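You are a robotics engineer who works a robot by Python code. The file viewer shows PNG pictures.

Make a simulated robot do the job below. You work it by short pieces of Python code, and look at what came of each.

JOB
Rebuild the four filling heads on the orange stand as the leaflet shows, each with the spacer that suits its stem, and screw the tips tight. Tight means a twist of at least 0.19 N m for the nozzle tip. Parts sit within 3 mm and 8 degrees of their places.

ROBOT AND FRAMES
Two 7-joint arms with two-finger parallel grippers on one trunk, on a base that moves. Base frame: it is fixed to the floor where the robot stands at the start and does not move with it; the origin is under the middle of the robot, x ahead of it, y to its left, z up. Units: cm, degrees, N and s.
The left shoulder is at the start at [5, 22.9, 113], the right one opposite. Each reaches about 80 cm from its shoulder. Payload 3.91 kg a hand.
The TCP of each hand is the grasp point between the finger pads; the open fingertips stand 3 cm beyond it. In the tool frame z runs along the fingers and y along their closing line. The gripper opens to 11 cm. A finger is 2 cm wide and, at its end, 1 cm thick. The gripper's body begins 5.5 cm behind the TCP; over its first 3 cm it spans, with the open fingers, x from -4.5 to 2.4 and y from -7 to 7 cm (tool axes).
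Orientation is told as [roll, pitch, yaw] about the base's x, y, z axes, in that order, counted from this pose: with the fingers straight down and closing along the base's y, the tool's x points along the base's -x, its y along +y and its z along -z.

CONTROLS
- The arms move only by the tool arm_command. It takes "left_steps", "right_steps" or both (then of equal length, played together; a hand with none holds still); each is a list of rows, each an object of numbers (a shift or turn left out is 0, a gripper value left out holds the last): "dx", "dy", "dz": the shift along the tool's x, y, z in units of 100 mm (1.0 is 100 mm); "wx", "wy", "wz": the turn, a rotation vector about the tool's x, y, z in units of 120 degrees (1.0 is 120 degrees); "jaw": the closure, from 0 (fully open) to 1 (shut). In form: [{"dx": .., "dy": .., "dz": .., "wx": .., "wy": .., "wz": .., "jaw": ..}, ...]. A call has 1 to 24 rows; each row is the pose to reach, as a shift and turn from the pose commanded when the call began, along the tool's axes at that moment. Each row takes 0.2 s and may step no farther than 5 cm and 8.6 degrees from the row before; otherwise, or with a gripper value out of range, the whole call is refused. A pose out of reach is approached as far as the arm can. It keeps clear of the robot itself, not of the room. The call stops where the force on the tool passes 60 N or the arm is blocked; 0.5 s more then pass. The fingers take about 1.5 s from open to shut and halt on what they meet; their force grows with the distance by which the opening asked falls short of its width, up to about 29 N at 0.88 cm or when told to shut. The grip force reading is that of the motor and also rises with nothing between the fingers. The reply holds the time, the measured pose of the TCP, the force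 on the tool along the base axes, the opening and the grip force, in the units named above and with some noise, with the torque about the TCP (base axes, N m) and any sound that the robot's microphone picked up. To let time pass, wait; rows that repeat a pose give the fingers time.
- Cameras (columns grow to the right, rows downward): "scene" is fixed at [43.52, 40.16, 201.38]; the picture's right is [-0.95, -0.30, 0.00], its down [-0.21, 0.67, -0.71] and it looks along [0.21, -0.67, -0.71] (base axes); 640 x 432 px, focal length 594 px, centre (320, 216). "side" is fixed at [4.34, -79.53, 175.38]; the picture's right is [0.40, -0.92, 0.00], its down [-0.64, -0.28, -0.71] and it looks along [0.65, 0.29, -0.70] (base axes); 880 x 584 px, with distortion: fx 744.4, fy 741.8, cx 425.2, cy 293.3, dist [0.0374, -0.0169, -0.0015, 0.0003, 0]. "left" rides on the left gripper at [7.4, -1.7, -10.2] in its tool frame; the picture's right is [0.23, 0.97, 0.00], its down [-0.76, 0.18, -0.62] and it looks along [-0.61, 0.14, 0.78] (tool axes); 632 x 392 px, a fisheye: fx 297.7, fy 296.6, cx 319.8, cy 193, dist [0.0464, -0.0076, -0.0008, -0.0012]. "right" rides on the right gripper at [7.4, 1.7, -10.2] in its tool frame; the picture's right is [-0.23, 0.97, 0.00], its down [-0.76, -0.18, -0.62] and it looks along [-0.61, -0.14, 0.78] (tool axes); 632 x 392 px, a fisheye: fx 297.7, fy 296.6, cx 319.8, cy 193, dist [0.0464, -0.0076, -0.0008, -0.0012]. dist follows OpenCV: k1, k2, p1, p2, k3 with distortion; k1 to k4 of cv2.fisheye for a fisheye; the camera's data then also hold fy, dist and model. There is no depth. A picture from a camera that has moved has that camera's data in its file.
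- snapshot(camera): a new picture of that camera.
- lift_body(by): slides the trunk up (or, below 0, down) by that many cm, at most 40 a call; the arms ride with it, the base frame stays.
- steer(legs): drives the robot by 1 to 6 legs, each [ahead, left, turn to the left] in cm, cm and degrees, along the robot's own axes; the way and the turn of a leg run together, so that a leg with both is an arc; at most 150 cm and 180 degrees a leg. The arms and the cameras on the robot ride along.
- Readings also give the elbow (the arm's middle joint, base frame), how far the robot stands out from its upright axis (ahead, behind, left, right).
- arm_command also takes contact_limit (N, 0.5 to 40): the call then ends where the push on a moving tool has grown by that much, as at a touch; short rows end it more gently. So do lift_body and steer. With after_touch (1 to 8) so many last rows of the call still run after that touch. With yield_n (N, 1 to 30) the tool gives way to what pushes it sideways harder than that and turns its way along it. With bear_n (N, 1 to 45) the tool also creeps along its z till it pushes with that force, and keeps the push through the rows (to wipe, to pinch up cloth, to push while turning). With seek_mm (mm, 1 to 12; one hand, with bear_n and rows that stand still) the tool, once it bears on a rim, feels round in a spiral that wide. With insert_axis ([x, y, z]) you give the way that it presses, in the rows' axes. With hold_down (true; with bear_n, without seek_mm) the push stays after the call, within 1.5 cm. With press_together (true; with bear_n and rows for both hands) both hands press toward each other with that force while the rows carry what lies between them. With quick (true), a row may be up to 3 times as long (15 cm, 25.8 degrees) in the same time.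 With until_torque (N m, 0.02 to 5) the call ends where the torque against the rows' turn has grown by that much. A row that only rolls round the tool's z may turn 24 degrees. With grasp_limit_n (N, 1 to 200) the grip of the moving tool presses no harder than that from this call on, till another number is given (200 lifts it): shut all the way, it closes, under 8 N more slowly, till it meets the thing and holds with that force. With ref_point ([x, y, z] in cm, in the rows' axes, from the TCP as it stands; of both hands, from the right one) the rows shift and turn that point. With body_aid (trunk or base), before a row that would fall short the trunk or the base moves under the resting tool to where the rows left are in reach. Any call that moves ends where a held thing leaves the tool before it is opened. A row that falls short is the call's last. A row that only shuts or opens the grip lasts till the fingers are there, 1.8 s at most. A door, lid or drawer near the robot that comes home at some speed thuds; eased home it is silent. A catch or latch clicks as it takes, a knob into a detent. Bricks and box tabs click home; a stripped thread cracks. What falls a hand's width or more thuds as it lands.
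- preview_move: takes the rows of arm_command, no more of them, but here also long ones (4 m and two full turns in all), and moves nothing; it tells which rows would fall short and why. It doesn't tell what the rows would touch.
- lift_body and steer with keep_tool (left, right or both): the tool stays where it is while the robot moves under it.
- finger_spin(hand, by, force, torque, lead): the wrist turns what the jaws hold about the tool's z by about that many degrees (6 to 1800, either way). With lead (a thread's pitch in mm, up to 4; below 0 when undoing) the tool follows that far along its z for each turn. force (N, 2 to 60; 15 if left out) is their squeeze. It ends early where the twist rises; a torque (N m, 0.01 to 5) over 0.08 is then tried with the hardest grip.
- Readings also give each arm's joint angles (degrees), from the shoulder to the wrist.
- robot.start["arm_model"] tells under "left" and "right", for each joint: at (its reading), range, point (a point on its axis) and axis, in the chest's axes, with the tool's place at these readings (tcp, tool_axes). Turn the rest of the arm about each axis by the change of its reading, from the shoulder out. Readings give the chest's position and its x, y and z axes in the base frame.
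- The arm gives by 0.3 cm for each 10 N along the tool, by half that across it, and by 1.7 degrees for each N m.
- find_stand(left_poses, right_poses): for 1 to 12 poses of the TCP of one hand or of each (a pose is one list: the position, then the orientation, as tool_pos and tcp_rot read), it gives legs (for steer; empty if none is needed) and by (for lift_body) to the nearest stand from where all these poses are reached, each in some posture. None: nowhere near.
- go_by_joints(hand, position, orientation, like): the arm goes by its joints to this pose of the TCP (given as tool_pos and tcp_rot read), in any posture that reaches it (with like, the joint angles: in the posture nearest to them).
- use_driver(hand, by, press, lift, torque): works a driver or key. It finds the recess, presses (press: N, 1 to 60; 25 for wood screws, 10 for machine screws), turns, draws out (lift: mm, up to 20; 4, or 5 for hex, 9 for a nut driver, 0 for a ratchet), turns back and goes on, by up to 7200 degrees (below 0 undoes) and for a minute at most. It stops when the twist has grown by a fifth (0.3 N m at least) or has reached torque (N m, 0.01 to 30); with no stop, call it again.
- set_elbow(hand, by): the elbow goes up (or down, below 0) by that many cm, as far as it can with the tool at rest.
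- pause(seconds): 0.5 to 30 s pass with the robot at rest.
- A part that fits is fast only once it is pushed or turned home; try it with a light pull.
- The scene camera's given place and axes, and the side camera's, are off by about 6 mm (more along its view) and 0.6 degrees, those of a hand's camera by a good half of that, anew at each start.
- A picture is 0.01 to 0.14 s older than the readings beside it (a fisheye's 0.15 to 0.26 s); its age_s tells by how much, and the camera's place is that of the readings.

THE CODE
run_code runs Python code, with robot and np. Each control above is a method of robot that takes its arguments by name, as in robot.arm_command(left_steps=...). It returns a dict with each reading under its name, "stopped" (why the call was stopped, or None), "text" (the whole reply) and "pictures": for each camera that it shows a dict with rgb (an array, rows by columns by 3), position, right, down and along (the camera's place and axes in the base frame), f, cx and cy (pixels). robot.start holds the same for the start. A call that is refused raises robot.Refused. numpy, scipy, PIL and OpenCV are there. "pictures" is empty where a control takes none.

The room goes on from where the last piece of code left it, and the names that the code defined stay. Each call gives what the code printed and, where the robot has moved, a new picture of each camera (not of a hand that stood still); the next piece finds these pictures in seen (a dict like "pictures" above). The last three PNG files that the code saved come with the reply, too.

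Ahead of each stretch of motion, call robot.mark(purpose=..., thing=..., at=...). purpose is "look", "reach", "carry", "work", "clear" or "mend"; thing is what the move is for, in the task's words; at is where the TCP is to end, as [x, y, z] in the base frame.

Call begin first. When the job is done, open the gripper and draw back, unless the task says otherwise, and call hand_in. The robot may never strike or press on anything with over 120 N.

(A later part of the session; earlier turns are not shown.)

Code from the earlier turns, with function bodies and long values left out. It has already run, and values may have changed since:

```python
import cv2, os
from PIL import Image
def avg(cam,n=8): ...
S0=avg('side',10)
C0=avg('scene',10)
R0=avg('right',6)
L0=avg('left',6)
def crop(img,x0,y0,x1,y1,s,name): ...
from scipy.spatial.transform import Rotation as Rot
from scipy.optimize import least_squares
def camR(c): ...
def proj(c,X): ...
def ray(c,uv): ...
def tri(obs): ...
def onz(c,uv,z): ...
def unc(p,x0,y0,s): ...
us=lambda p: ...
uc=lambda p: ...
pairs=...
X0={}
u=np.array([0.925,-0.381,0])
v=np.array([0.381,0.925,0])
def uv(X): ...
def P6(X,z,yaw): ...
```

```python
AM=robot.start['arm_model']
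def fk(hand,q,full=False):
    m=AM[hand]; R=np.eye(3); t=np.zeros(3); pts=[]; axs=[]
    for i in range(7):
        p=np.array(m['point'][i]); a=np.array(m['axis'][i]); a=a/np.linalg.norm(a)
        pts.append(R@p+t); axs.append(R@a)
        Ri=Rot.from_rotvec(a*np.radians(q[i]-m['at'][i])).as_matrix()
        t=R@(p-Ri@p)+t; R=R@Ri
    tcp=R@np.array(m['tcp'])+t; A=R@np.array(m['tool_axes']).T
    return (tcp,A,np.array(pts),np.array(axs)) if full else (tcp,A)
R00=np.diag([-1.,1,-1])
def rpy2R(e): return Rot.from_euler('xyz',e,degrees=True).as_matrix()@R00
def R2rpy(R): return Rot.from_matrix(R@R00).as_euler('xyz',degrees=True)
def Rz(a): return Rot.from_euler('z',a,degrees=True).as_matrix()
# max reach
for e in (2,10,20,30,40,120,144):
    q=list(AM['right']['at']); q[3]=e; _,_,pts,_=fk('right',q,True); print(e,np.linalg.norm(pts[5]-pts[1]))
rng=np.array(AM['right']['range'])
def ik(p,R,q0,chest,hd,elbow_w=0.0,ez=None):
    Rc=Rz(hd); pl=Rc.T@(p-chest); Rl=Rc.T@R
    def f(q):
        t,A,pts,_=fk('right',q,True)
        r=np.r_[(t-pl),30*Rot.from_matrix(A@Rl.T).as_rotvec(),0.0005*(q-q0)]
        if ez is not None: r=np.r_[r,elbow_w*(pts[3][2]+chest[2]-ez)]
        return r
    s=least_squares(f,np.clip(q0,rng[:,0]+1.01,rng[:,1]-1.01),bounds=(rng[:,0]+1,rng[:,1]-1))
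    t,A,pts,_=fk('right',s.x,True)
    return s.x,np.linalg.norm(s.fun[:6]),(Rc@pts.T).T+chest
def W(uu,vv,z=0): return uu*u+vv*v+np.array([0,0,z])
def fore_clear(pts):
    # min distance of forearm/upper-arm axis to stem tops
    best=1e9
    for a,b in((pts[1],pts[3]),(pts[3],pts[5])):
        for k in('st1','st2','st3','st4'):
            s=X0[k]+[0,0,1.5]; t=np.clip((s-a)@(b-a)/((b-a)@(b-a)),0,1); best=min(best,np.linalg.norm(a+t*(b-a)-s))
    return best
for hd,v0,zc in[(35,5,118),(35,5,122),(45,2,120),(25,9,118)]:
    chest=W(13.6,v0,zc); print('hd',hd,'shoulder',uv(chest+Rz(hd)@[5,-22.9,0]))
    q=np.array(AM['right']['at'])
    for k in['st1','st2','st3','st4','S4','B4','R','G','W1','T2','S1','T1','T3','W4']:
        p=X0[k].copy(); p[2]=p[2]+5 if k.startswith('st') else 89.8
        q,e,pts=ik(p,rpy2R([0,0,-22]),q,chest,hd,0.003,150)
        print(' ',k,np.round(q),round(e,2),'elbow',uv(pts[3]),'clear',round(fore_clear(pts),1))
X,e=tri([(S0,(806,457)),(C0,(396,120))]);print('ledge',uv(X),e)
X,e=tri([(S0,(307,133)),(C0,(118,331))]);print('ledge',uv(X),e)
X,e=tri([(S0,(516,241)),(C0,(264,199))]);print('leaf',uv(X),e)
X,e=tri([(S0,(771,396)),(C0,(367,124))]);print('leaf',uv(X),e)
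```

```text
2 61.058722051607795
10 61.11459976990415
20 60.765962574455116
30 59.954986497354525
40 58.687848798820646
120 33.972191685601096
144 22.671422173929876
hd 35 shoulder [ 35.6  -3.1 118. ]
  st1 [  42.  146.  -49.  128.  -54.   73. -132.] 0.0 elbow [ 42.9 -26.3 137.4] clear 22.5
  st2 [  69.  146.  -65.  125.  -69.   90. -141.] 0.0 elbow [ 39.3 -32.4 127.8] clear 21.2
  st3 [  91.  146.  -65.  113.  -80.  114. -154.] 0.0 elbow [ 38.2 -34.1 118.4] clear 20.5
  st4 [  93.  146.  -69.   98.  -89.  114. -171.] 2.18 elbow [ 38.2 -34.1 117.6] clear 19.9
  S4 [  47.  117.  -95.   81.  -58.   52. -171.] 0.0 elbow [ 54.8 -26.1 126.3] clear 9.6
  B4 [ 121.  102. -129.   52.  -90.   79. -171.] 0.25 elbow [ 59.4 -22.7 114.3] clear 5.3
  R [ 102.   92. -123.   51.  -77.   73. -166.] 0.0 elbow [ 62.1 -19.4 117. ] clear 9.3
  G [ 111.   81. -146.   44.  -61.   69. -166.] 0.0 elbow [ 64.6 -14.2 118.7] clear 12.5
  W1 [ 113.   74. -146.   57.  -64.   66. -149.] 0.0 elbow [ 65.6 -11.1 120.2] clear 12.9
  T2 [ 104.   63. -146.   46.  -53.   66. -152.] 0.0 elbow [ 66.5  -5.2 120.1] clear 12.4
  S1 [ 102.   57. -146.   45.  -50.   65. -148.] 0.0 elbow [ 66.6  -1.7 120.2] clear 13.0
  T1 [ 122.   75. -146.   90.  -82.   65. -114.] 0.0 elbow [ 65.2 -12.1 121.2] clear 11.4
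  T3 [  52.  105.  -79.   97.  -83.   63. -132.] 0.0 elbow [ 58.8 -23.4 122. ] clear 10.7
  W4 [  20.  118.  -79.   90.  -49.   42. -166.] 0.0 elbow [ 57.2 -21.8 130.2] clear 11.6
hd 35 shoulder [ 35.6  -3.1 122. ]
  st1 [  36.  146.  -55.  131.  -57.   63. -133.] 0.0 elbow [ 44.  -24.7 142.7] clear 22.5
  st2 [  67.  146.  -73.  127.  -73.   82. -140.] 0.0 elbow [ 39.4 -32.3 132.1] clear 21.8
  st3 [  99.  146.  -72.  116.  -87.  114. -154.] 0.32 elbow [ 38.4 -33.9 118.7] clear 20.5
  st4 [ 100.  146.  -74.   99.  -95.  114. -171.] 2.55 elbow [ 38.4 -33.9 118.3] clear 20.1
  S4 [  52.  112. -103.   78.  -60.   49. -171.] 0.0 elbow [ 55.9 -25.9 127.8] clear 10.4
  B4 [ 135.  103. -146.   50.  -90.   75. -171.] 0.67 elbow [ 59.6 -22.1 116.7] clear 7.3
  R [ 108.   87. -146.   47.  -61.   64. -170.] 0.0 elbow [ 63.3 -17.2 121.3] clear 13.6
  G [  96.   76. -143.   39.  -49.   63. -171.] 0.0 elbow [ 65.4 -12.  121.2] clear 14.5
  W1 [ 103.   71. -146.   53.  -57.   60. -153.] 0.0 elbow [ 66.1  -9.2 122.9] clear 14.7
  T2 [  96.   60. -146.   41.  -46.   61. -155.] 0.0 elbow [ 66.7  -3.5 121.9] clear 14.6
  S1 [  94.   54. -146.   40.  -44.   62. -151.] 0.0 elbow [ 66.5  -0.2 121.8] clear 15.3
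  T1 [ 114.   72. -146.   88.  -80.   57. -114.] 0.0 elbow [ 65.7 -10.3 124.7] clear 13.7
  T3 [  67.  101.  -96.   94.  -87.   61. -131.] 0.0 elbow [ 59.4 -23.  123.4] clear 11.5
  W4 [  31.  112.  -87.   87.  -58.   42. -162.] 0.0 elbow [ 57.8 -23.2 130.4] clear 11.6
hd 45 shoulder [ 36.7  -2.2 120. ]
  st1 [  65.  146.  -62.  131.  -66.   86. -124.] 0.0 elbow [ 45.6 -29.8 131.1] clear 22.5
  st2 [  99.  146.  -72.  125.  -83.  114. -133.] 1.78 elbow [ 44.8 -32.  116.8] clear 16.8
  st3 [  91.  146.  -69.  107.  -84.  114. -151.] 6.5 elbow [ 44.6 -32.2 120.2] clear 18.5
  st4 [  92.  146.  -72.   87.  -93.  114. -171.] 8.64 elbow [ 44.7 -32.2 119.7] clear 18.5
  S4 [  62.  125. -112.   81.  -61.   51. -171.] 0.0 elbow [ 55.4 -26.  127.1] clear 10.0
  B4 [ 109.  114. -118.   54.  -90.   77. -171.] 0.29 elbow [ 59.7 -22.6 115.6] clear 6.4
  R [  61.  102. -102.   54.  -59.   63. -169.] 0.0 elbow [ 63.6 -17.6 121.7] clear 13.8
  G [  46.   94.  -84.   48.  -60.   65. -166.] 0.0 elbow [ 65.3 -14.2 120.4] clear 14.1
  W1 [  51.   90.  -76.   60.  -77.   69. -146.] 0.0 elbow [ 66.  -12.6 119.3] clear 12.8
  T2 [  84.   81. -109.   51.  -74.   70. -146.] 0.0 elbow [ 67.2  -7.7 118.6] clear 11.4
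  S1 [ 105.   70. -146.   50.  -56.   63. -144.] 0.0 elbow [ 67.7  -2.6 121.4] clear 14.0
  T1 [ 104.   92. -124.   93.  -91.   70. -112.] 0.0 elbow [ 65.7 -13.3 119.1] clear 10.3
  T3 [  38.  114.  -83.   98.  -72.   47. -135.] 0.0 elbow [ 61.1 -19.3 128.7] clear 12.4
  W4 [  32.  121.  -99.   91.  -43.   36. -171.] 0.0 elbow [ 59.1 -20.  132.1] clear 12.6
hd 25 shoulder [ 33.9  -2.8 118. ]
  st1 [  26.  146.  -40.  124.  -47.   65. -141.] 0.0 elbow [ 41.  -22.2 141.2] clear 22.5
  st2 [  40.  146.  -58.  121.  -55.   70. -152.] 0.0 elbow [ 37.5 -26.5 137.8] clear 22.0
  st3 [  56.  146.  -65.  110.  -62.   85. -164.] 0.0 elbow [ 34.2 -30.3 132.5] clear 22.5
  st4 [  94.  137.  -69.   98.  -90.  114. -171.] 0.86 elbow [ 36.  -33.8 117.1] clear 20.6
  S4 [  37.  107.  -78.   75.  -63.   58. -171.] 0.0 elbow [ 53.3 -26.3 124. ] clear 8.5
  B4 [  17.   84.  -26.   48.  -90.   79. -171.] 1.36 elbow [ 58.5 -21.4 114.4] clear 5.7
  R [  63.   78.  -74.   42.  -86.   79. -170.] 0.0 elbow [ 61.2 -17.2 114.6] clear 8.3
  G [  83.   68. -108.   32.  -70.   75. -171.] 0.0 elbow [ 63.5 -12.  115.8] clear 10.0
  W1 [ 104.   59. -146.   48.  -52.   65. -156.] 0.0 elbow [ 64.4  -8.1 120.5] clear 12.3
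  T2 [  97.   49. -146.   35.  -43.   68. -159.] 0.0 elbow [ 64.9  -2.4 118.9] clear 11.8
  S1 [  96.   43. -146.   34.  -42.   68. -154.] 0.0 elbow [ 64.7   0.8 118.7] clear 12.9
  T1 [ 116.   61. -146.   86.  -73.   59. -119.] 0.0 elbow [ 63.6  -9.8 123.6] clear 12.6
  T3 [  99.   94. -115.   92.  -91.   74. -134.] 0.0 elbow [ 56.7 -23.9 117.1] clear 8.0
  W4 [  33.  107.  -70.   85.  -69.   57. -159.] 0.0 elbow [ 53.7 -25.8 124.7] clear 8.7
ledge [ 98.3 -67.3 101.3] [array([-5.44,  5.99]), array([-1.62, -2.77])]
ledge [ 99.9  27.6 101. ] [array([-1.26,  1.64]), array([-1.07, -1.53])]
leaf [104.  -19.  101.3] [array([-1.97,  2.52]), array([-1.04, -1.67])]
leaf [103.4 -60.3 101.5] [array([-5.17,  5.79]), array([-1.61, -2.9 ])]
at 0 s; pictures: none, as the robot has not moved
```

```python
def ik(p,R,q0,chest,hd,elbow_w=0.0,ez=None,hand='left',wl=0.0):
    Rc=Rz(hd); pl=Rc.T@(p-chest); Rl=Rc.T@R
    mid=rng.mean(1); half=(rng[:,1]-rng[:,0])/2
    def f(q):
        t,A,pts,_=fk(hand,q,True)
        r=np.r_[(t-pl),30*Rot.from_matrix(A@Rl.T).as_rotvec(),0.0002*(q-q0),wl*((q-mid)/half)**5]
        if ez is not None: r=np.r_[r,elbow_w*(pts[3][2]+chest[2]-ez)]
        return r
    s=least_squares(f,np.clip(q0,rng[:,0]+1.01,rng[:,1]-1.01),bounds=(rng[:,0]+1,rng[:,1]-1))
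    t,A,pts,_=fk(hand,s.x,True)
    return s.x,np.linalg.norm(s.fun[:6]),(Rc@pts.T).T+chest
for hd,v0,zc in[(-75,-10,120),(-85,-7,120),(-68,-11,118)]:
  for q in (np.array(AM['left']['at']),np.array([40,90,-60,110,-70,80,-60.])):
    chest=W(13.6,v0,zc); print('hd',hd,'shoulder',uv(chest+Rz(hd)@[5,22.9,0]))
    for k in['st4','st3','st2','st1','S4','B4','R','G','W1','T2','S1','T1','T3','W4']:
        p=X0[k].copy(); p[2]=p[2]+5 if k.startswith('st') else 89.8
        q,e,pts=ik(p,rpy2R([0,0,-22]),q,chest,hd,0.002,135,wl=0.05)
        print(' ',k,np.round(q),round(e,2),'elbow',uv(pts[3]),'clear',round(fore_clear(pts),1))
```

```text
hd -75 shoulder [ 3.49e+01 -1.00e-01  1.20e+02]
  st4 [ 117.   49. -111.   95.  108.  -88.   96.] 0.0 elbow [ 64.4  -2.4 129.4] clear 20.9
  st3 [ 127.   64. -115.  109.  107.  -93.   95.] 0.0 elbow [ 64.1   6.4 128.4] clear 21.8
  st2 [ 124.   84. -109.  122.  101. -101.   91.] 0.0 elbow [ 62.   14.8 122.4] clear 18.7
  st1 [ 37. 118. -30. 127. 114. -84.  73.] 0.0 elbow [ 52.7  22.3 132.1] clear 22.5
  S4 [  88.   58. -109.   73.   95.  -70.   66.] 0.0 elbow [ 65.9   1.2 118.8] clear 10.5
  B4 [  84.   50. -109.   39.  107.  -73.   40.] 0.0 elbow [ 65.6  -3.4 117.2] clear 10.0
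  R [  85.   57. -110.   42.  107.  -72.   35.] 0.0 elbow [ 65.8   0.7 117.6] clear 11.5
  G [  82.   59. -107.   34.  108.  -73.   26.] 0.0 elbow [ 65.7   1.7 116.9] clear 11.8
  W1 [  82.   78. -105.   52.  104.  -71.   25.] 0.0 elbow [ 63.6  11.7 118.3] clear 18.3
  T2 [  78.   78. -103.   42.  108.  -71.   14.] 0.0 elbow [ 63.5  11.8 117.8] clear 19.4
  S1 [ 72.  84. -99.  43. 109. -71.   9.] 0.0 elbow [ 62.2  14.5 118. ] clear 21.5
  T1 [ 31. 110. -75.  90. 112. -50.  27.] 0.0 elbow [ 56.1  21.2 127.7] clear 22.6
  T3 [ 40.  90. -60.  93.  89. -69.  56.] 0.0 elbow [ 60.6  17.4 119.4] clear 12.8
  W4 [  88.   69. -108.   83.   92.  -70.   67.] 0.0 elbow [ 65.1   7.  118.9] clear 10.2
hd -75 shoulder [ 3.49e+01 -1.00e-01  1.20e+02]
  st4 [ 116.   49. -110.   95.  -73.   89.  -84.] 0.0 elbow [ 64.5  -2.4 129.1] clear 20.7
  st3 [ 127.   64. -115.  109.  -73.   93.  -85.] 0.0 elbow [ 64.    6.4 128.5] clear 21.9
  st2 [ 124.   84. -109.  122.  -79.  101.  -89.] 0.0 elbow [ 62.   14.8 122.4] clear 18.7
  st1 [  36.  119.  -30.  127.  -66.   84. -107.] 0.0 elbow [ 52.6  22.2 132.3] clear 22.5
  S4 [  89.   58. -110.   73.  -84.   70. -114.] 0.0 elbow [ 65.9   1.2 118.9] clear 10.5
  B4 [  85.   50. -110.   39.  -73.   72. -140.] 0.0 elbow [ 65.6  -3.4 117.3] clear 10.0
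  R [  85.   57. -110.   42.  -73.   72. -145.] 0.0 elbow [ 65.8   0.7 117.6] clear 11.5
  G [  81.   59. -106.   34.  -73.   73. -154.] 0.0 elbow [ 65.7   1.8 116.8] clear 11.8
  W1 [  81.   78. -104.   52.  -77.   71. -155.] 0.0 elbow [ 63.5  11.7 118.2] clear 18.3
  T2 [  75.   78.  -99.   42.  -74.   72. -165.] 0.0 elbow [ 63.4  11.9 117.6] clear 19.4
  S1 [  66.   84.  -92.   43.  -73.   71. -171.] 0.0 elbow [ 62.2  14.6 117.8] clear 21.5
  T1 [  40.  109.  -81.   90.  -72.   53. -151.] 0.0 elbow [ 55.6  22.2 126.5] clear 22.7
  T3 [  47.   90.  -68.   93.  -91.   69. -124.] 0.0 elbow [ 60.6  17.4 119.4] clear 12.8
  W4 [  89.   69. -109.   83.  -88.   70. -113.] 0.0 elbow [ 65.1   6.9 119.1] clear 10.3
hd -85 shoulder [ 36.3  -0.9 120. ]
  st4 [ 120.   60. -113.   99.  105.  -91.   99.] 0.0 elbow [ 66.2  -2.6 128. ] clear 19.4
  st3 [ 130.   76. -114.  113.  104. -100.   99.] 0.0 elbow [ 66.1   5.9 125.3] clear 19.8
  st2 [ 23. 115. -20. 125. 112. -81.  87.] 0.0 elbow [ 60.   15.  132.2] clear 21.9
  st1 [ 51. 128. -46. 130. 115. -84.  73.] 0.0 elbow [ 52.8  22.3 132.4] clear 22.5
  S4 [  86.   71. -105.   78.   93.  -71.   69.] 0.0 elbow [ 67.2   2.  118.6] clear 10.9
  B4 [  85.   64. -109.   48.  105.  -71.   45.] 0.0 elbow [ 67.3  -1.7 118. ] clear 11.5
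  R [  84.   72. -108.   50.  104.  -71.   39.] 0.0 elbow [ 67.1   2.3 118.2] clear 13.0
  G [  81.   74. -106.   44.  106.  -71.   31.] 0.0 elbow [ 66.9   3.7 117.9] clear 13.8
  W1 [ 62.  92. -88.  58. 105. -68.  27.] 0.0 elbow [ 64.3  12.4 119.5] clear 19.3
  T2 [ 47.  92. -79.  49. 113. -67.  16.] 0.0 elbow [ 64.3  12.5 119.7] clear 20.3
  S1 [ 37.  96. -80.  49. 125. -63.   8.] 0.0 elbow [ 63.5  13.9 121.4] clear 21.9
  T1 [ 37. 118. -91.  93. 120. -42.  24.] 0.0 elbow [ 57.8  19.  130.2] clear 22.5
  T3 [ -0. 110. -45.  97. 112. -45.  52.] 0.0 elbow [ 63.2  11.4 129.4] clear 13.6
  W4 [ 68.  82. -85.  88.  87. -73.  69.] 0.0 elbow [ 66.    7.8 117.8] clear 10.3
hd -85 shoulder [ 36.3  -0.9 120. ]
  st4 [ 119.   60. -111.   99.  -76.   92.  -80.] 0.0 elbow [ 66.3  -2.6 127.6] clear 19.1
  st3 [ 130.   76. -114.  113.  -76.  100.  -81.] 0.0 elbow [ 66.1   5.9 125.3] clear 19.8
  st2 [ 23. 116. -20. 125. -68.  81. -93.] 0.0 elbow [ 59.8  14.9 132.6] clear 22.0
  st1 [  50.  128.  -46.  130.  -65.   83. -107.] 0.0 elbow [ 52.7  22.2 132.6] clear 22.5
  S4 [  86.   71. -106.   78.  -87.   71. -111.] 0.0 elbow [ 67.2   1.9 118.6] clear 11.0
  B4 [  85.   64. -110.   48.  -75.   71. -135.] 0.0 elbow [ 67.3  -1.7 118.1] clear 11.6
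  R [  84.   72. -108.   50.  -76.   71. -141.] 0.0 elbow [ 67.1   2.3 118.2] clear 13.0
  G [  81.   74. -105.   44.  -74.   71. -149.] 0.0 elbow [ 66.9   3.7 117.8] clear 13.8
  W1 [  62.   92.  -89.   58.  -75.   68. -153.] 0.0 elbow [ 64.3  12.4 119.5] clear 19.3
  T2 [  52.   92.  -83.   49.  -67.   67. -164.] 0.0 elbow [ 64.2  12.6 119.6] clear 20.2
  S1 [  58.   96.  -95.   49.  -61.   65. -171.] 0.0 elbow [ 63.2  14.5 120.6] clear 21.9
  T1 [  51.  119.  -97.   93.  -69.   49. -152.] 0.0 elbow [ 56.5  21.2 128.1] clear 22.6
  T3 [   4.  109.  -47.   97.  -70.   47. -127.] 0.0 elbow [ 63.1  12.1 128.8] clear 13.5
  W4 [  69.   82.  -87.   88.  -92.   73. -111.] 0.0 elbow [ 66.    7.8 117.9] clear 10.3
hd -68 shoulder [ 33.5   1.4 118. ]
  st4 [ 118.   38. -111.   88.  112.  -88.   91.] 0.0 elbow [ 62.1  -2.4 129.4] clear 20.9
  st3 [ 127.   53. -115.  103.  112.  -91.   91.] 0.0 elbow [ 62.    6.4 129.4] clear 22.5
  st2 [ 130.   72. -116.  116.  106.  -96.   88.] 0.0 elbow [ 60.6  15.1 124.6] clear 19.7
  st1 [ 120.   89.  -96.  122.  104. -110.   81.] 0.0 elbow [ 57.1  21.6 119. ] clear 21.0
  S4 [  94.   47. -116.   67.  102.  -70.   63.] 0.0 elbow [ 64.5   0.5 118.7] clear 9.9
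  B4 [  85.   36. -107.   26.  107.  -77.   34.] 0.0 elbow [ 63.6  -5.4 114.9] clear 7.3
  R [  86.   45. -109.   32.  107.  -76.   31.] 0.0 elbow [ 64.4  -0.8 115.5] clear 8.9
  G [  82.   45. -104.   21.  106.  -78.   21.] 0.0 elbow [ 64.3  -0.6 114.4] clear 8.4
  W1 [  88.   68. -110.   47.  105.  -74.   24.] 0.0 elbow [ 62.9  11.3 116.8] clear 17.5
  T2 [  84.   67. -108.   37.  107.  -75.   13.] 0.0 elbow [ 62.9  11.3 116.1] clear 18.3
  S1 [  83.   74. -106.   38.  107.  -75.    9.] 0.0 elbow [ 61.7  14.4 116.2] clear 21.0
  T1 [ 14. 106. -50.  88. 110. -56.  29.] 0.0 elbow [ 54.8  22.9 125.1] clear 22.7
  T3 [ 78.  81. -93.  90.  88. -75.  55.] 0.0 elbow [ 59.8  17.9 116.5] clear 12.5
  W4 [  95.   58. -115.   79.   97.  -70.   65.] 0.0 elbow [ 64.1   6.5 118.8] clear 9.8
hd -68 shoulder [ 33.5   1.4 118. ]
  st4 [ 118.   38. -110.   88.  -69.   89.  -89.] 0.0 elbow [ 62.2  -2.4 129.2] clear 20.9
  st3 [ 128.   53. -115.  103.  -68.   91.  -89.] 0.0 elbow [ 61.9   6.4 129.5] clear 22.5
  st2 [ 130.   72. -116.  116.  -74.   96.  -92.] 0.0 elbow [ 60.6  15.1 124.7] clear 19.7
  st1 [120.  89. -96. 122. -76. 110. -99.] 0.0 elbow [ 57.1  21.6 119. ] clear 21.0
  S4 [  94.   47. -117.   67.  -78.   70. -117.] 0.0 elbow [ 64.5   0.5 118.8] clear 10.0
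  B4 [  85.   36. -108.   26.  -72.   77. -146.] 0.0 elbow [ 63.6  -5.4 115. ] clear 7.3
  R [  86.   45. -109.   32.  -72.   76. -149.] 0.0 elbow [ 64.4  -0.8 115.5] clear 8.9
  G [  82.   45. -103.   21.  -74.   78. -159.] 0.0 elbow [ 64.3  -0.6 114.4] clear 8.4
  W1 [  87.   68. -108.   47.  -76.   74. -156.] 0.0 elbow [ 62.9  11.4 116.6] clear 17.4
  T2 [  82.   68. -104.   37.  -75.   76. -167.] 0.0 elbow [ 62.8  11.4 115.8] clear 18.3
  S1 [  79.   74.  -99.   38.  -76.   76. -171.] 0.0 elbow [ 61.6  14.5 115.7] clear 21.0
  T1 [  25.  104.  -57.   88.  -75.   59. -149.] 0.0 elbow [ 54.3  23.8 123.6] clear 22.7
  T3 [  81.   81.  -96.   90.  -91.   75. -125.] 0.0 elbow [ 59.8  17.9 116.7] clear 12.5
  W4 [  96.   58. -116.   79.  -83.   70. -115.] 0.0 elbow [ 64.1   6.4 118.9] clear 9.8
at 0 s; pictures: none, as the robot has not moved
```

```python
for p in [(496,386),(540,330),(612,238),(640,200)]:
    print('floor',uv(onz(C0,p,0)))
crop(C0['rgb'],470,0,640,432,3.3,'a.png')
# draw v=-65 plane lines on scene & right cam
im=C0['rgb'].copy()
im=cv2.resize(im,None,fx=2,fy=2,interpolation=cv2.INTER_CUBIC)
for vv,col in((-62,(255,0,0)),(-70,(255,255,0)),(-80,(0,255,255))):
    for z in (0,):
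        pts=proj(C0,[W(uu,vv,z) for uu in np.linspace(-60,60,13)])*2
        for p in pts: cv2.circle(im,(int(p[0]),int(p[1])),3,col,-1)
Image.fromarray(im).save('b.png')
im=cv2.resize(R0['rgb'],None,fx=2,fy=2,interpolation=cv2.INTER_CUBIC)
for vv,col in((-62,(255,0,0)),(-70,(255,255,0)),(-80,(0,255,255))):
    for z in (0,):
        pts=proj(R0,[W(uu,vv,z) for uu in np.linspace(-60,60,13)])*2
        for p in pts: cv2.circle(im,(int(p[0]),int(p[1])),3,col,-1)
Image.fromarray(im).save('c.png')
```

```text
floor [ 46.1 -74.    0. ]
floor [  44.4 -107.7    0. ]
floor [  41.  -176.3    0. ]
floor [  40.  -210.4    0. ]
at 0 s; pictures: a.png, b.png, c.png
```

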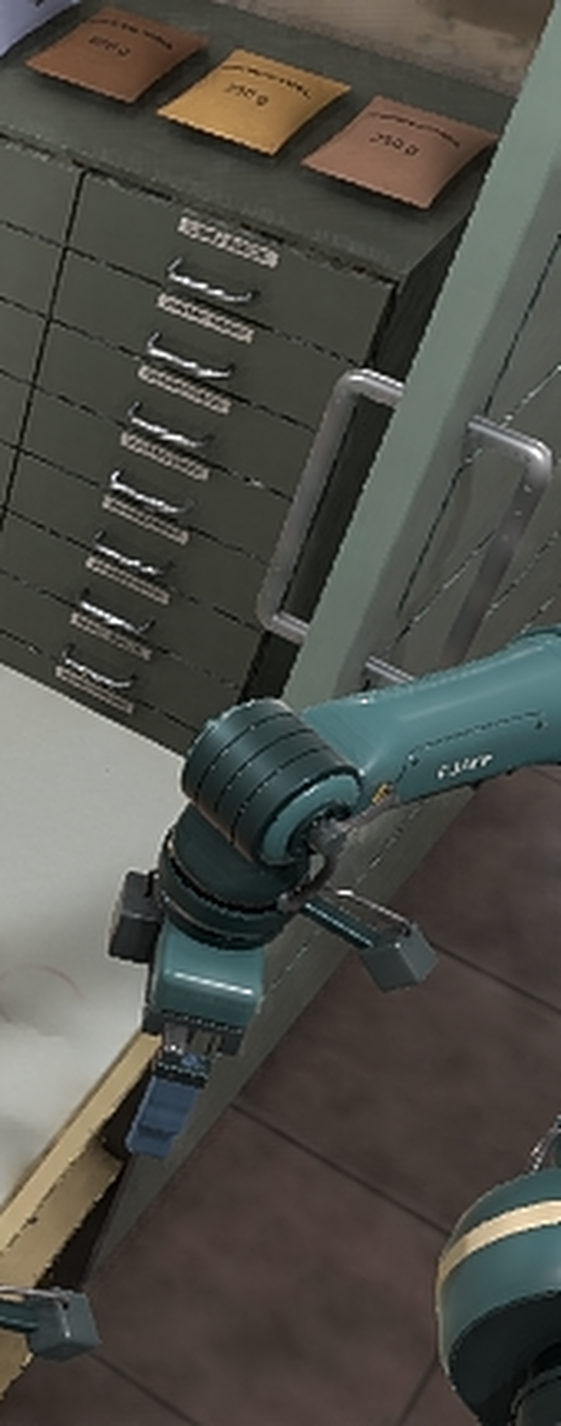

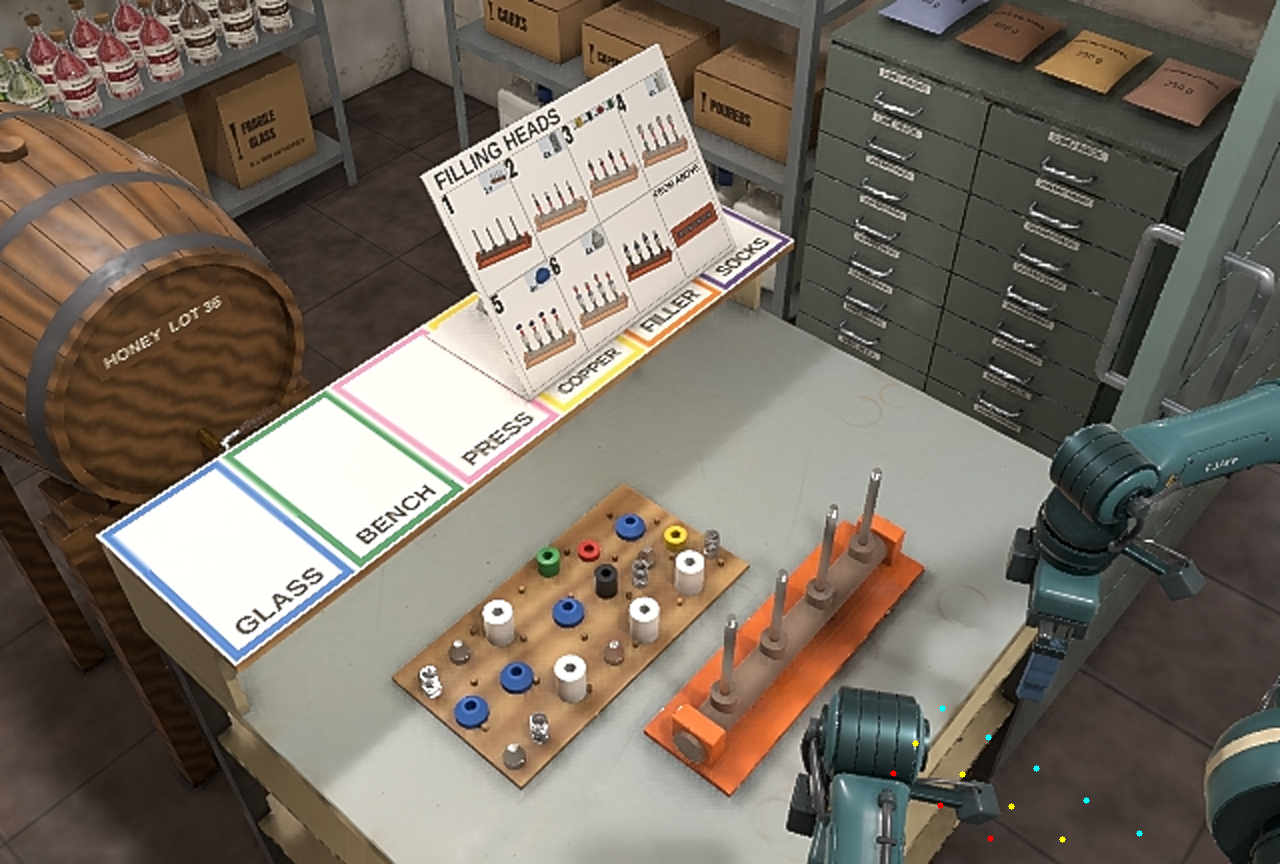

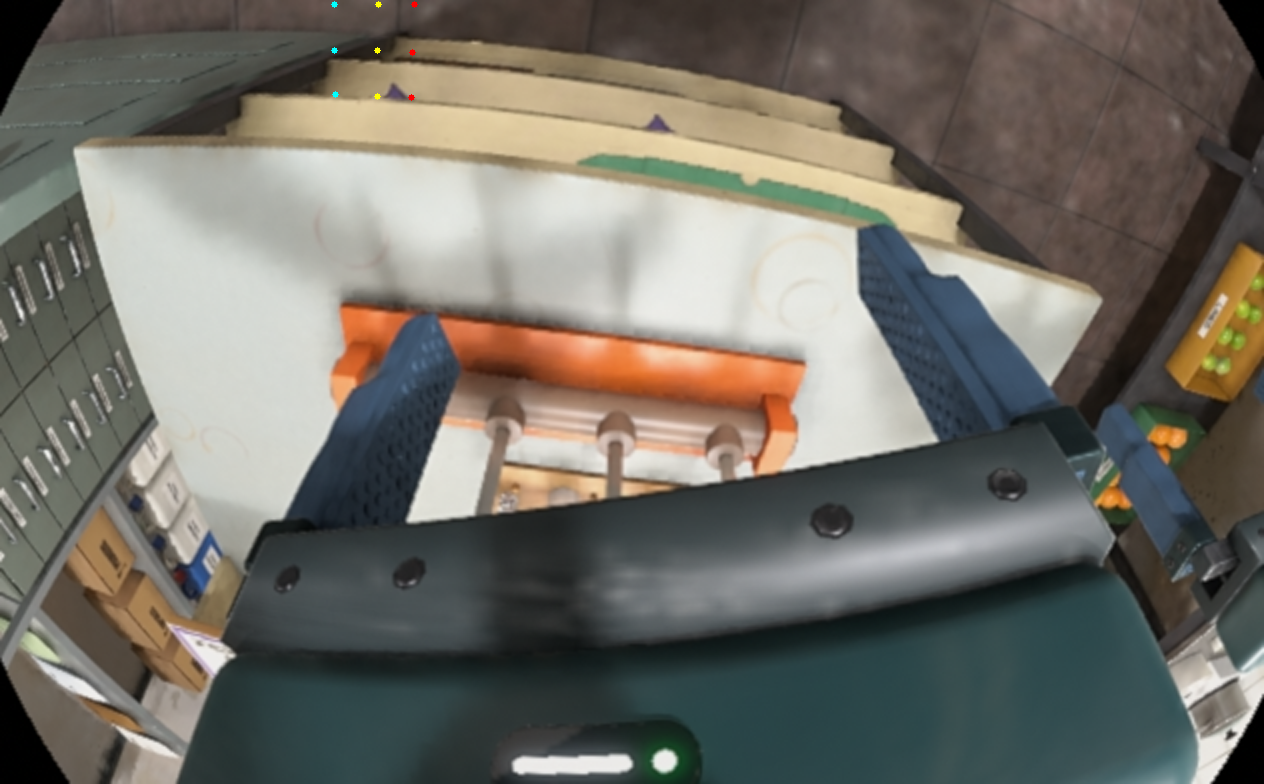

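```python
ur=lambda p:unc(p,150,130,5); ul=lambda p:unc(p,0,20,6)
obs=[]
for k,(a,b) in pairs.items(): obs+= [('S',k,us(a),0.5),('C',k,uc(b),0.5)]
for k,p in dict(sc4=(103,114),sc1=(1266,262),c1=(1063,490),c2=(790,459),c3=(511,425)).items(): obs.append(('R',k,ur(p),0.7))
for k,p in dict(c1=(678,793),c2=(378,617),c3=(124,462),st1=(333,1203),st2=(36,920),W4=(297,936),W3=(534,1069),B4=(305,1087),K=(493,1168),tc4=(222,657),tc3=(228,1082),sc1=(1097,600)).items(): obs.append(('L',k,ul(p),0.7))
def corr(c,d):
    c=dict(c); R=camR(c); R2=Rot.from_rotvec(np.radians(d[:3])).as_matrix()@R
    c['position']=np.array(c['position'])+R.T@d[3:6]; c['right'],c['down'],c['along']=R2; return c
cams0=dict(S=S0,C=C0,R=R0,L=L0); cn=list(cams0); keys=list(X0)
sig=dict(S=[.4,.4,.4,.4,.4,.8],C=[.4,.4,.4,.4,.4,.8],R=[.22]*3+[.22,.22,.4],L=[.22]*3+[.22,.22,.4])
def f(x):
    cs={n:corr(cams0[n],x[6*i:6*i+6]) for i,n in enumerate(cn)}
    Xs={k:x[24+3*i:27+3*i] for i,k in enumerate(keys)}
    r=[(proj(cs[n],Xs[k])[0]-p)/s for n,k,p,s in obs]
    r+=[x[6*i:6*i+6]/sig[n] for i,n in enumerate(cn)]
    for g in(['W1','W2','W3','W4'],['B1','B2','B3','B4'],['tc1','tc2','tc3','tc4'],['c1','c2','c3','c4']):
        z=np.array([Xs[k][2] for k in g]); r.append((z-z.mean())/0.03)
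    for i in '1234': r.append((Xs['c'+i][:2]-Xs['st'+i][:2])/0.03)
    return np.concatenate(r)
s=least_squares(f,np.r_[np.zeros(24),np.concatenate([X0[k] for k in keys])],loss='soft_l1')
print(np.round(s.x[:24].reshape(4,6),2),s.cost)
cs={n:corr(cams0[n],s.x[6*i:6*i+6]) for i,n in enumerate(cn)}; dS,dC,dR,dL=s.x[:24].reshape(4,6)
X1={k:s.x[24+3*i:27+3*i] for i,k in enumerate(keys)}
for k in keys: print(k,np.round(X1[k],2),np.round(X1[k]-X0[k],2))
pegS=[(604,113),(558,202),(418,221),(532,313),(675,293),(841,291),(480,416),(653,414),(800,389),(972,391),(933,498),(782,520),(1111,495),(1076,611),(921,635),(735,638),(876,763),(600,525),(355,265)]
zt=X1['tc1'][2]
pegs=[onz(cs['S'],us(p),zt+0.7) for p in pegS]+[onz(cs['C'],uc((286,524)),zt+0.7)]
im=cv2.resize(C0['rgb'][210:410,180:480],None,fx=5,fy=5,interpolation=cv2.INTER_LANCZOS4)
for p in pegs:
    q=(proj(cs['C'],p)[0]-[180,210]+0.5)*5; cv2.circle(im,(int(q[0]),int(q[1])),12,(255,0,0),1)
Image.fromarray(im).save('a.png')
```

```text
[[ 0.33  0.01 -0.29 -0.14  0.27 -0.18]
 [-0.02  0.41  0.38 -0.13  0.04 -0.26]
 [ 0.1  -0.05  0.06  0.04  0.12 -0.03]
 [ 0.12 -0.02 -0.11 -0.06 -0.07 -0.02]] 13.848161633154326
st1 [ 56.9  -29.3  105.22] [ 0.38  0.15 -0.76]
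st2 [ 53.47 -37.66 103.64] [ 0.33  0.03 -0.78]
st3 [ 50.04 -46.   106.08] [ 0.35 -0.03 -0.74]
st4 [ 46.65 -54.33 104.44] [ 0.34 -0.13 -0.74]
W1 [ 84.83 -32.66  90.07] [ 0.74  0.15 -1.28]
W2 [ 74.16 -28.09  90.07] [ 0.51  0.16 -1.09]
W3 [ 68.81 -38.26  90.07] [ 0.52  0.07 -1.1 ]
W4 [ 65.75 -46.59  90.07] [ 0.49 -0.02 -1.08]
B1 [ 83.67 -21.73  87.41] [ 0.64  0.24 -1.25]
B2 [ 80.54 -27.42  87.41] [ 0.6   0.18 -1.2 ]
B3 [ 78.2  -37.74  87.41] [ 0.65  0.08 -1.22]
B4 [ 75.38 -52.66  87.41] [ 0.73 -0.07 -1.31]
G [ 82.91 -43.58  88.2 ] [ 0.78  0.04 -1.34]
R [ 79.05 -47.44  86.63] [ 0.74 -0.01 -1.34]
K [ 75.09 -42.72  88.97] [ 0.63  0.03 -1.22]
Y [ 69.25 -52.34  87.42] [ 0.62 -0.07 -1.24]
T1 [ 77.06 -18.03  87.96] [ 0.49  0.25 -1.11]
T2 [ 88.08 -28.45  87.96] [ 0.73  0.21 -1.32]
T3 [ 70.99 -33.88  88.15] [ 0.5   0.11 -1.12]
T4 [ 71.67 -48.36  88.15] [ 0.62 -0.02 -1.23]
S1 [ 89.19 -23.13  88.95] [ 0.71  0.27 -1.3 ]
S2 [ 75.38 -21.46  88.92] [ 0.48  0.22 -1.1 ]
S3 [ 71.53 -44.93  89.  ] [ 0.6   0.01 -1.19]
S4 [ 64.68 -52.24  88.97] [ 0.58 -0.09 -1.14]
tc1 [ 75.18 -15.29  85.36] [ 0.43  0.25 -1.08]
tc2 [ 94.44 -23.27  85.37] [ 0.84  0.25 -1.4 ]
tc3 [ 78.83 -60.19  85.37] [ 0.83 -0.13 -1.55]
tc4 [ 59.6  -51.98  85.37] [ 0.51 -0.08 -1.12]
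sc1 [ 53.76 -21.1   85.81] [ 0.19  0.16 -0.88]
sc2 [ 64.81 -25.52  85.83] [ 0.39  0.14 -1.  ]
sc3 [ 49.56 -62.54  85.89] [ 0.41 -0.2  -1.06]
sc4 [ 38.72 -57.99  85.78] [ 0.24 -0.16 -0.85]
c1 [ 56.9  -29.3   91.81] [ 0.29  0.01 -0.83]
c2 [ 53.47 -37.67  91.81] [ 0.33  0.08 -0.92]
c3 [ 50.04 -46.01  91.82] [ 0.35  0.01 -0.98]
c4 [ 46.64 -54.34  91.8 ] [ 0.31 -0.06 -0.75]
at 0 s; pictures: a.png
```

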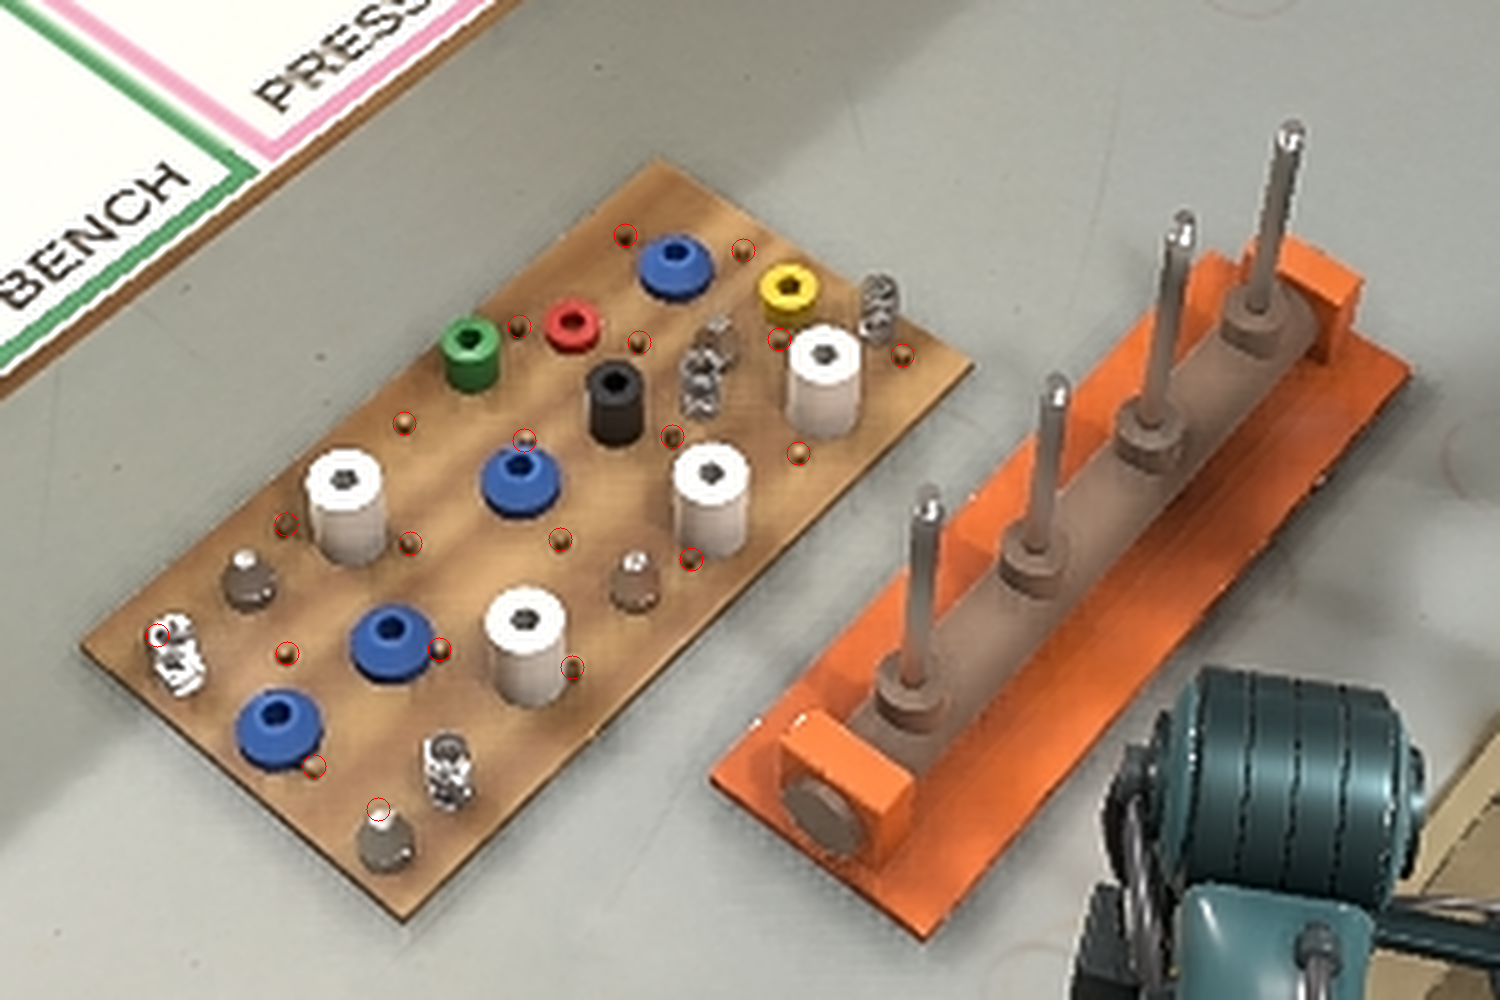

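```python
rad=dict(S=.9,W=1.7,B=1.85,T=1.1,G=1.35,R=1.35,K=1.35,Y=1.35)
hgt=dict(S=3.6,W=4.7,B=2.0,T=2.7,G=2.8,R=1.2,K=3.6,Y=2.0)
parts=[k for k in X1 if k[0] in rad]
order=['S4','S3','S2','S1','G','R','K','Y','W1','W2','W3','W4','B1','B2','B3','B4','T1','T2','T3','T4']
def rectdist(p,hx,y0,y1):
    dx=max(abs(p[0])-hx,0); dy=max(y0-abs(p[1]),abs(p[1])-y1,0); return np.hypot(dx,dy)
def clear(k,yaw,left,XX,PG,gap=0.7,tipz=0.3):
    c=XX[k]; Rm=Rz(-yaw)[:2,:2]; y0=rad[k[0]]; y1=y0+gap+1.0; best=(9,None)
    for o in left:
        if o==k or hgt[o[0]]<tipz-0.1: continue
        ex=0.5 if hgt[o[0]]>tipz+2 else 0
        d=rectdist(Rm@(XX[o]-c)[:2],1+ex*0.4,y0,y1+ex)-rad[o[0]]
        if d<best[0]: best=(d,o)
    if tipz<1.0:
        for i,p in enumerate(PG):
            d=rectdist(Rm@(p-c)[:2],1,y0,y1)-0.4
            if d<best[0]: best=(d,'p%d'%i)
    return best
left=list(order)
tz=dict(S=1.6,W=2,B=.2,T=.2,G=1.1,R=.2,K=1.5,Y=.3)
yaws=list(range(-112,69,15)); print('   ',yaws)
for k in order:
    print(k,[round(clear(k,y,left,X1,pegs,tipz=tz[k[0]])[0],1) for y in yaws]); left.remove(k)
im=np.full((800,1200,3),255,np.uint8)
def mp(p): return (int((18-p@v)*25),int((100-p@u)*25))
for k in parts:
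    cv2.circle(im,mp(X1[k]),int(rad[k[0]]*25),(0,0,200),2); cv2.putText(im,k,mp(X1[k]),0,0.6,(0,0,0),2)
for i,p in enumerate(pegs): cv2.circle(im,mp(p),10,(150,80,0),-1); cv2.putText(im,str(i),mp(p),0,0.5,(0,0,0),1)
Image.fromarray(im).save('a.png')
```

```text
[-112, -97, -82, -67, -52, -37, -22, -7, 8, 23, 38, 53, 68]
S4 [np.float64(0.4), np.float64(0.6), np.float64(0.6), np.float64(0.4), np.float64(0.8), np.float64(0.8), np.float64(0.8), np.float64(0.9), np.float64(0.7), np.float64(0.9), np.float64(1.2), np.float64(0.7), np.float64(0.4)]
S3 [np.float64(1.0), np.float64(0.4), np.float64(0.1), np.float64(0.2), np.float64(0.2), np.float64(0.1), np.float64(-0.4), np.float64(-0.3), np.float64(-0.3), np.float64(-0.4), np.float64(-0.1), np.float64(0.6), np.float64(1.0)]
S2 [np.float64(1.8), np.float64(1.5), np.float64(1.1), np.float64(0.4), np.float64(-0.0), np.float64(0.0), np.float64(0.1), np.float64(-0.1), np.float64(0.2), np.float64(0.8), np.float64(1.3), np.float64(1.7), np.float64(1.8)]
S1 [np.float64(1.2), np.float64(1.2), np.float64(1.1), np.float64(1.3), np.float64(1.8), np.float64(1.6), np.float64(1.6), np.float64(1.7), np.float64(1.5), np.float64(1.7), np.float64(1.3), np.float64(1.1), np.float64(1.2)]
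G [np.float64(2.5), np.float64(2.0), np.float64(1.3), np.float64(0.9), np.float64(1.0), np.float64(1.0), np.float64(0.9), np.float64(1.3), np.float64(2.0), np.float64(2.4), np.float64(2.6), np.float64(2.5), np.float64(2.5)]
R [np.float64(0.0), np.float64(-0.3), np.float64(-0.4), np.float64(-0.4), np.float64(-0.4), np.float64(0.2), np.float64(0.7), np.float64(1.1), np.float64(1.3), np.float64(1.1), np.float64(1.1), np.float64(0.7), np.float64(0.0)]
K [np.float64(2.3), np.float64(2.4), np.float64(1.7), np.float64(1.1), np.float64(0.8), np.float64(0.9), np.float64(0.9), np.float64(0.9), np.float64(1.3), np.float64(2.0), np.float64(2.3), np.float64(2.5), np.float64(2.3)]
Y [np.float64(0.5), np.float64(0.9), np.float64(1.1), np.float64(0.4), np.float64(-0.2), np.float64(-0.0), np.float64(-0.3), np.float64(-0.4), np.float64(-0.4), np.float64(-0.4), np.float64(-0.1), np.float64(0.4), np.float64(0.5)]
W1 [np.float64(1.5), np.float64(2.1), np.float64(1.6), np.float64(0.9), np.float64(0.7), np.float64(0.8), np.float64(0.7), np.float64(1.0), np.float64(1.6), np.float64(1.4), np.float64(1.5), np.float64(1.4), np.float64(1.5)]
W2 [np.float64(1.2), np.float64(1.0), np.float64(1.2), np.float64(1.0), np.float64(1.3), np.float64(2.0), np.float64(2.1), np.float64(2.0), np.float64(2.4), np.float64(3.1), np.float64(2.6), np.float64(1.8), np.float64(1.2)]
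W3 [np.float64(3.0), np.float64(2.5), np.float64(1.9), np.float64(1.1), np.float64(0.4), np.float64(0.3), np.float64(0.4), np.float64(0.3), np.float64(0.8), np.float64(1.6), np.float64(2.3), np.float64(2.8), np.float64(3.0)]
W4 [np.float64(1.7), np.float64(1.6), np.float64(1.6), np.float64(2.1), np.float64(3.0), np.float64(3.7), np.float64(4.2), np.float64(4.0), np.float64(3.5), np.float64(2.7), np.float64(2.0), np.float64(1.6), np.float64(1.7)]
B1 [np.float64(-0.4), np.float64(-0.4), np.float64(0.1), np.float64(0.7), np.float64(1.0), np.float64(1.0), np.float64(1.1), np.float64(0.3), np.float64(-0.0), np.float64(0.0), np.float64(-0.4), np.float64(-0.4), np.float64(-0.4)]
B2 [np.float64(-0.2), np.float64(-0.4), np.float64(-0.4), np.float64(-0.4), np.float64(-0.4), np.float64(0.1), np.float64(0.7), np.float64(1.2), np.float64(1.6), np.float64(1.4), np.float64(0.9), np.float64(0.3), np.float64(-0.2)]
B3 [np.float64(-0.1), np.float64(0.7), np.float64(1.5), np.float64(1.8), np.float64(1.2), np.float64(0.7), np.float64(0.2), np.float64(-0.4), np.float64(-0.4), np.float64(-0.4), np.float64(-0.4), np.float64(-0.1), np.float64(-0.1)]
B4 [np.float64(-0.4), np.float64(-0.4), np.float64(0.4), np.float64(-0.4), np.float64(-0.3), np.float64(-0.4), np.float64(0.4), np.float64(1.1), np.float64(0.9), np.float64(0.4), np.float64(0.3), np.float64(-0.4), np.float64(-0.4)]
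T1 [np.float64(-0.4), np.float64(-0.1), np.float64(0.2), np.float64(0.6), np.float64(0.8), np.float64(0.4), np.float64(0.0), np.float64(-0.3), np.float64(-0.4), np.float64(-0.4), np.float64(-0.4), np.float64(-0.4), np.float64(-0.4)]
T2 [np.float64(0.9), np.float64(1.3), np.float64(2.0), np.float64(1.6), np.float64(1.3), np.float64(0.6), np.float64(0.2), np.float64(0.4), np.float64(0.3), np.float64(0.3), np.float64(1.0), np.float64(1.1), np.float64(0.9)]
T3 [np.float64(1.3), np.float64(1.0), np.float64(0.5), np.float64(-0.1), np.float64(-0.4), np.float64(-0.3), np.float64(-0.4), np.float64(0.2), np.float64(0.8), np.float64(1.2), np.float64(1.4), np.float64(1.1), np.float64(1.3)]
T4 [np.float64(0.9), np.float64(0.5), np.float64(-0.2), np.float64(-0.2), np.float64(-0.1), np.float64(-0.2), np.float64(0.4), np.float64(1.0), np.float64(1.4), np.float64(1.8), np.float64(1.8), np.float64(1.5), np.float64(0.9)]
at 0 s; pictures: a.png
```

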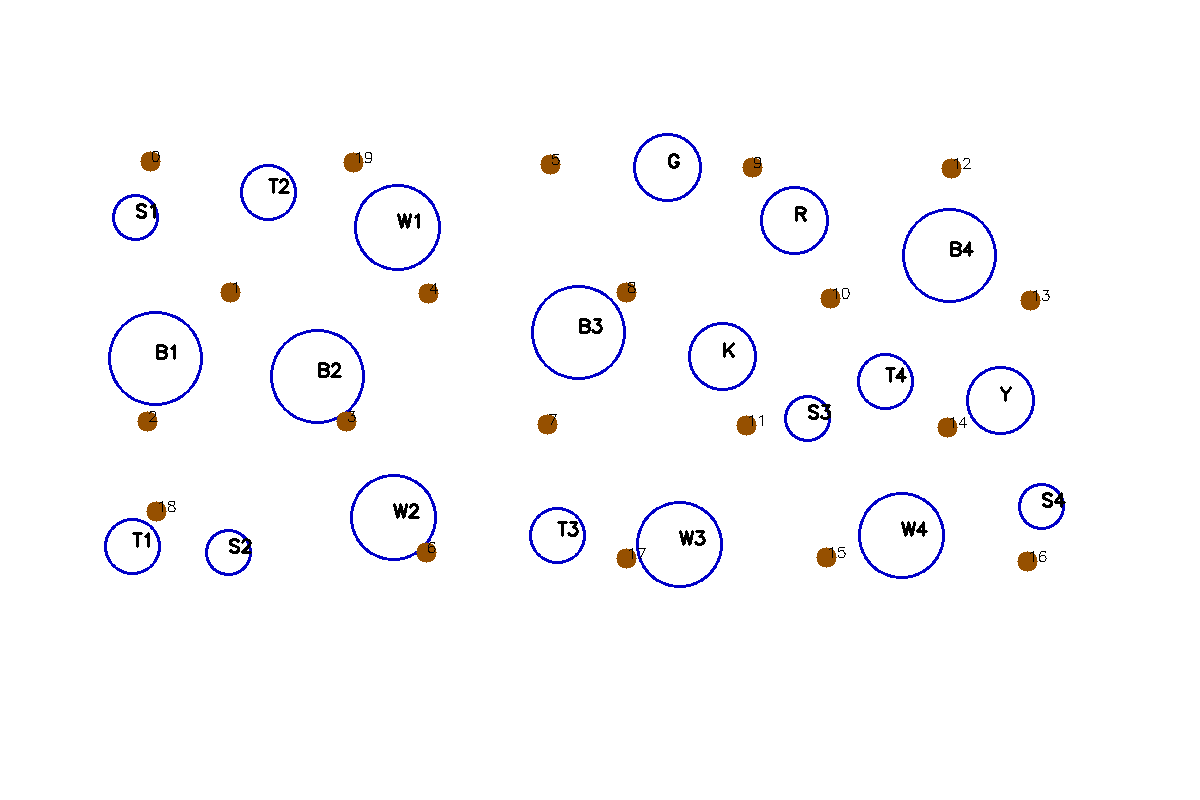

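```python
robot.mark(purpose='reach',thing='first spring',at=[64.7,-52.2,90.0])
r=robot.lift_body(by=7); print(r['text'])
d=W(13.3,-11); al=Rz(76)@d; print(d,al)
r=robot.steer(legs=[[0,0,-76],[float(al[0]),float(al[1]),0]]); print(r['text'])
last=r
```

```text
clock: 1.4
left_tool_pos: [41.53, -4.21, 118.82]
left_tcp_rot: [0.1, 0.0, 0.1]
left_wrist_force: [0.5, 0.2, -0.9]
left_wrist_torque: [0.02, 0.0, 0.01]
left_grip_width: 11.0
left_gripper_force: 0.0
left_joint angles: [101.0, 3.7, -70.3, 81.5, 98.6, -111.5, 81.5]
left_elbow: [35.53, 23.02, 127.01]
right_tool_pos: [28.84, -30.09, 122.68]
right_tcp_rot: [0.0, 0.1, -0.1]
right_wrist_force: [-0.4, -0.8, -0.3]
right_wrist_torque: [0.02, 0.03, -0.02]
right_grip_width: 11.01
right_gripper_force: 0.0
right_joint angles: [-1.1, 117.9, 34.7, 122.2, -48.4, 99.3, -135.0]
right_elbow: [7.03, -49.89, 135.68]
trunk travel left (down, up): [-42.0, 8.3]
robot x, y, heading: [0.28, -0.23, -0.2]
stands out: [46.0, 29.5, 29.5, 57.1]
chest position: [0.06, 0.05, 119.95]
chest axes: [[1.0, 0.0, -0.0002], [0.0, 1.0, 0.0001], [0.0002, -0.0001, 1.0]]
[  8.1115 -15.2423   0.    ] [16.751888    4.18310767  0.        ]
clock: 6.4
left_tool_pos: [14.84, -56.43, 118.86]
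left_tcp_rot: [0.0, 0.1, -75.4]
left_wrist_force: [0.4, -0.1, -0.1]
left_wrist_torque: [0.0, 0.03, 0.03]
left_grip_width: 11.0
left_gripper_force: 0.2
left_joint angles: [101.1, 3.6, -70.3, 81.5, 98.6, -111.5, 81.5]
left_elbow: [39.54, -43.3, 126.55]
right_tool_pos: [-13.43, -50.82, 122.63]
right_tcp_rot: [0.0, 0.0, -75.5]
right_wrist_force: [0.5, 0.5, 0.1]
right_wrist_torque: [0.0, -0.02, -0.02]
right_grip_width: 11.01
right_gripper_force: 0.1
right_joint angles: [-1.1, 117.9, 34.7, 122.2, -48.3, 99.3, -135.0]
right_elbow: [-38.02, -34.84, 135.5]
trunk travel left (down, up): [-42.0, 8.3]
robot x, y, heading: [8.27, -15.65, -75.6]
stands out: [46.0, 29.5, 29.5, 57.1]
chest position: [8.42, -15.32, 119.89]
chest axes: [[0.2535, -0.9673, -0.0007], [0.9673, 0.2535, -0.0002], [0.0004, -0.0006, 1.0]]
at 6 s; pictures: scene, right, left, side
```

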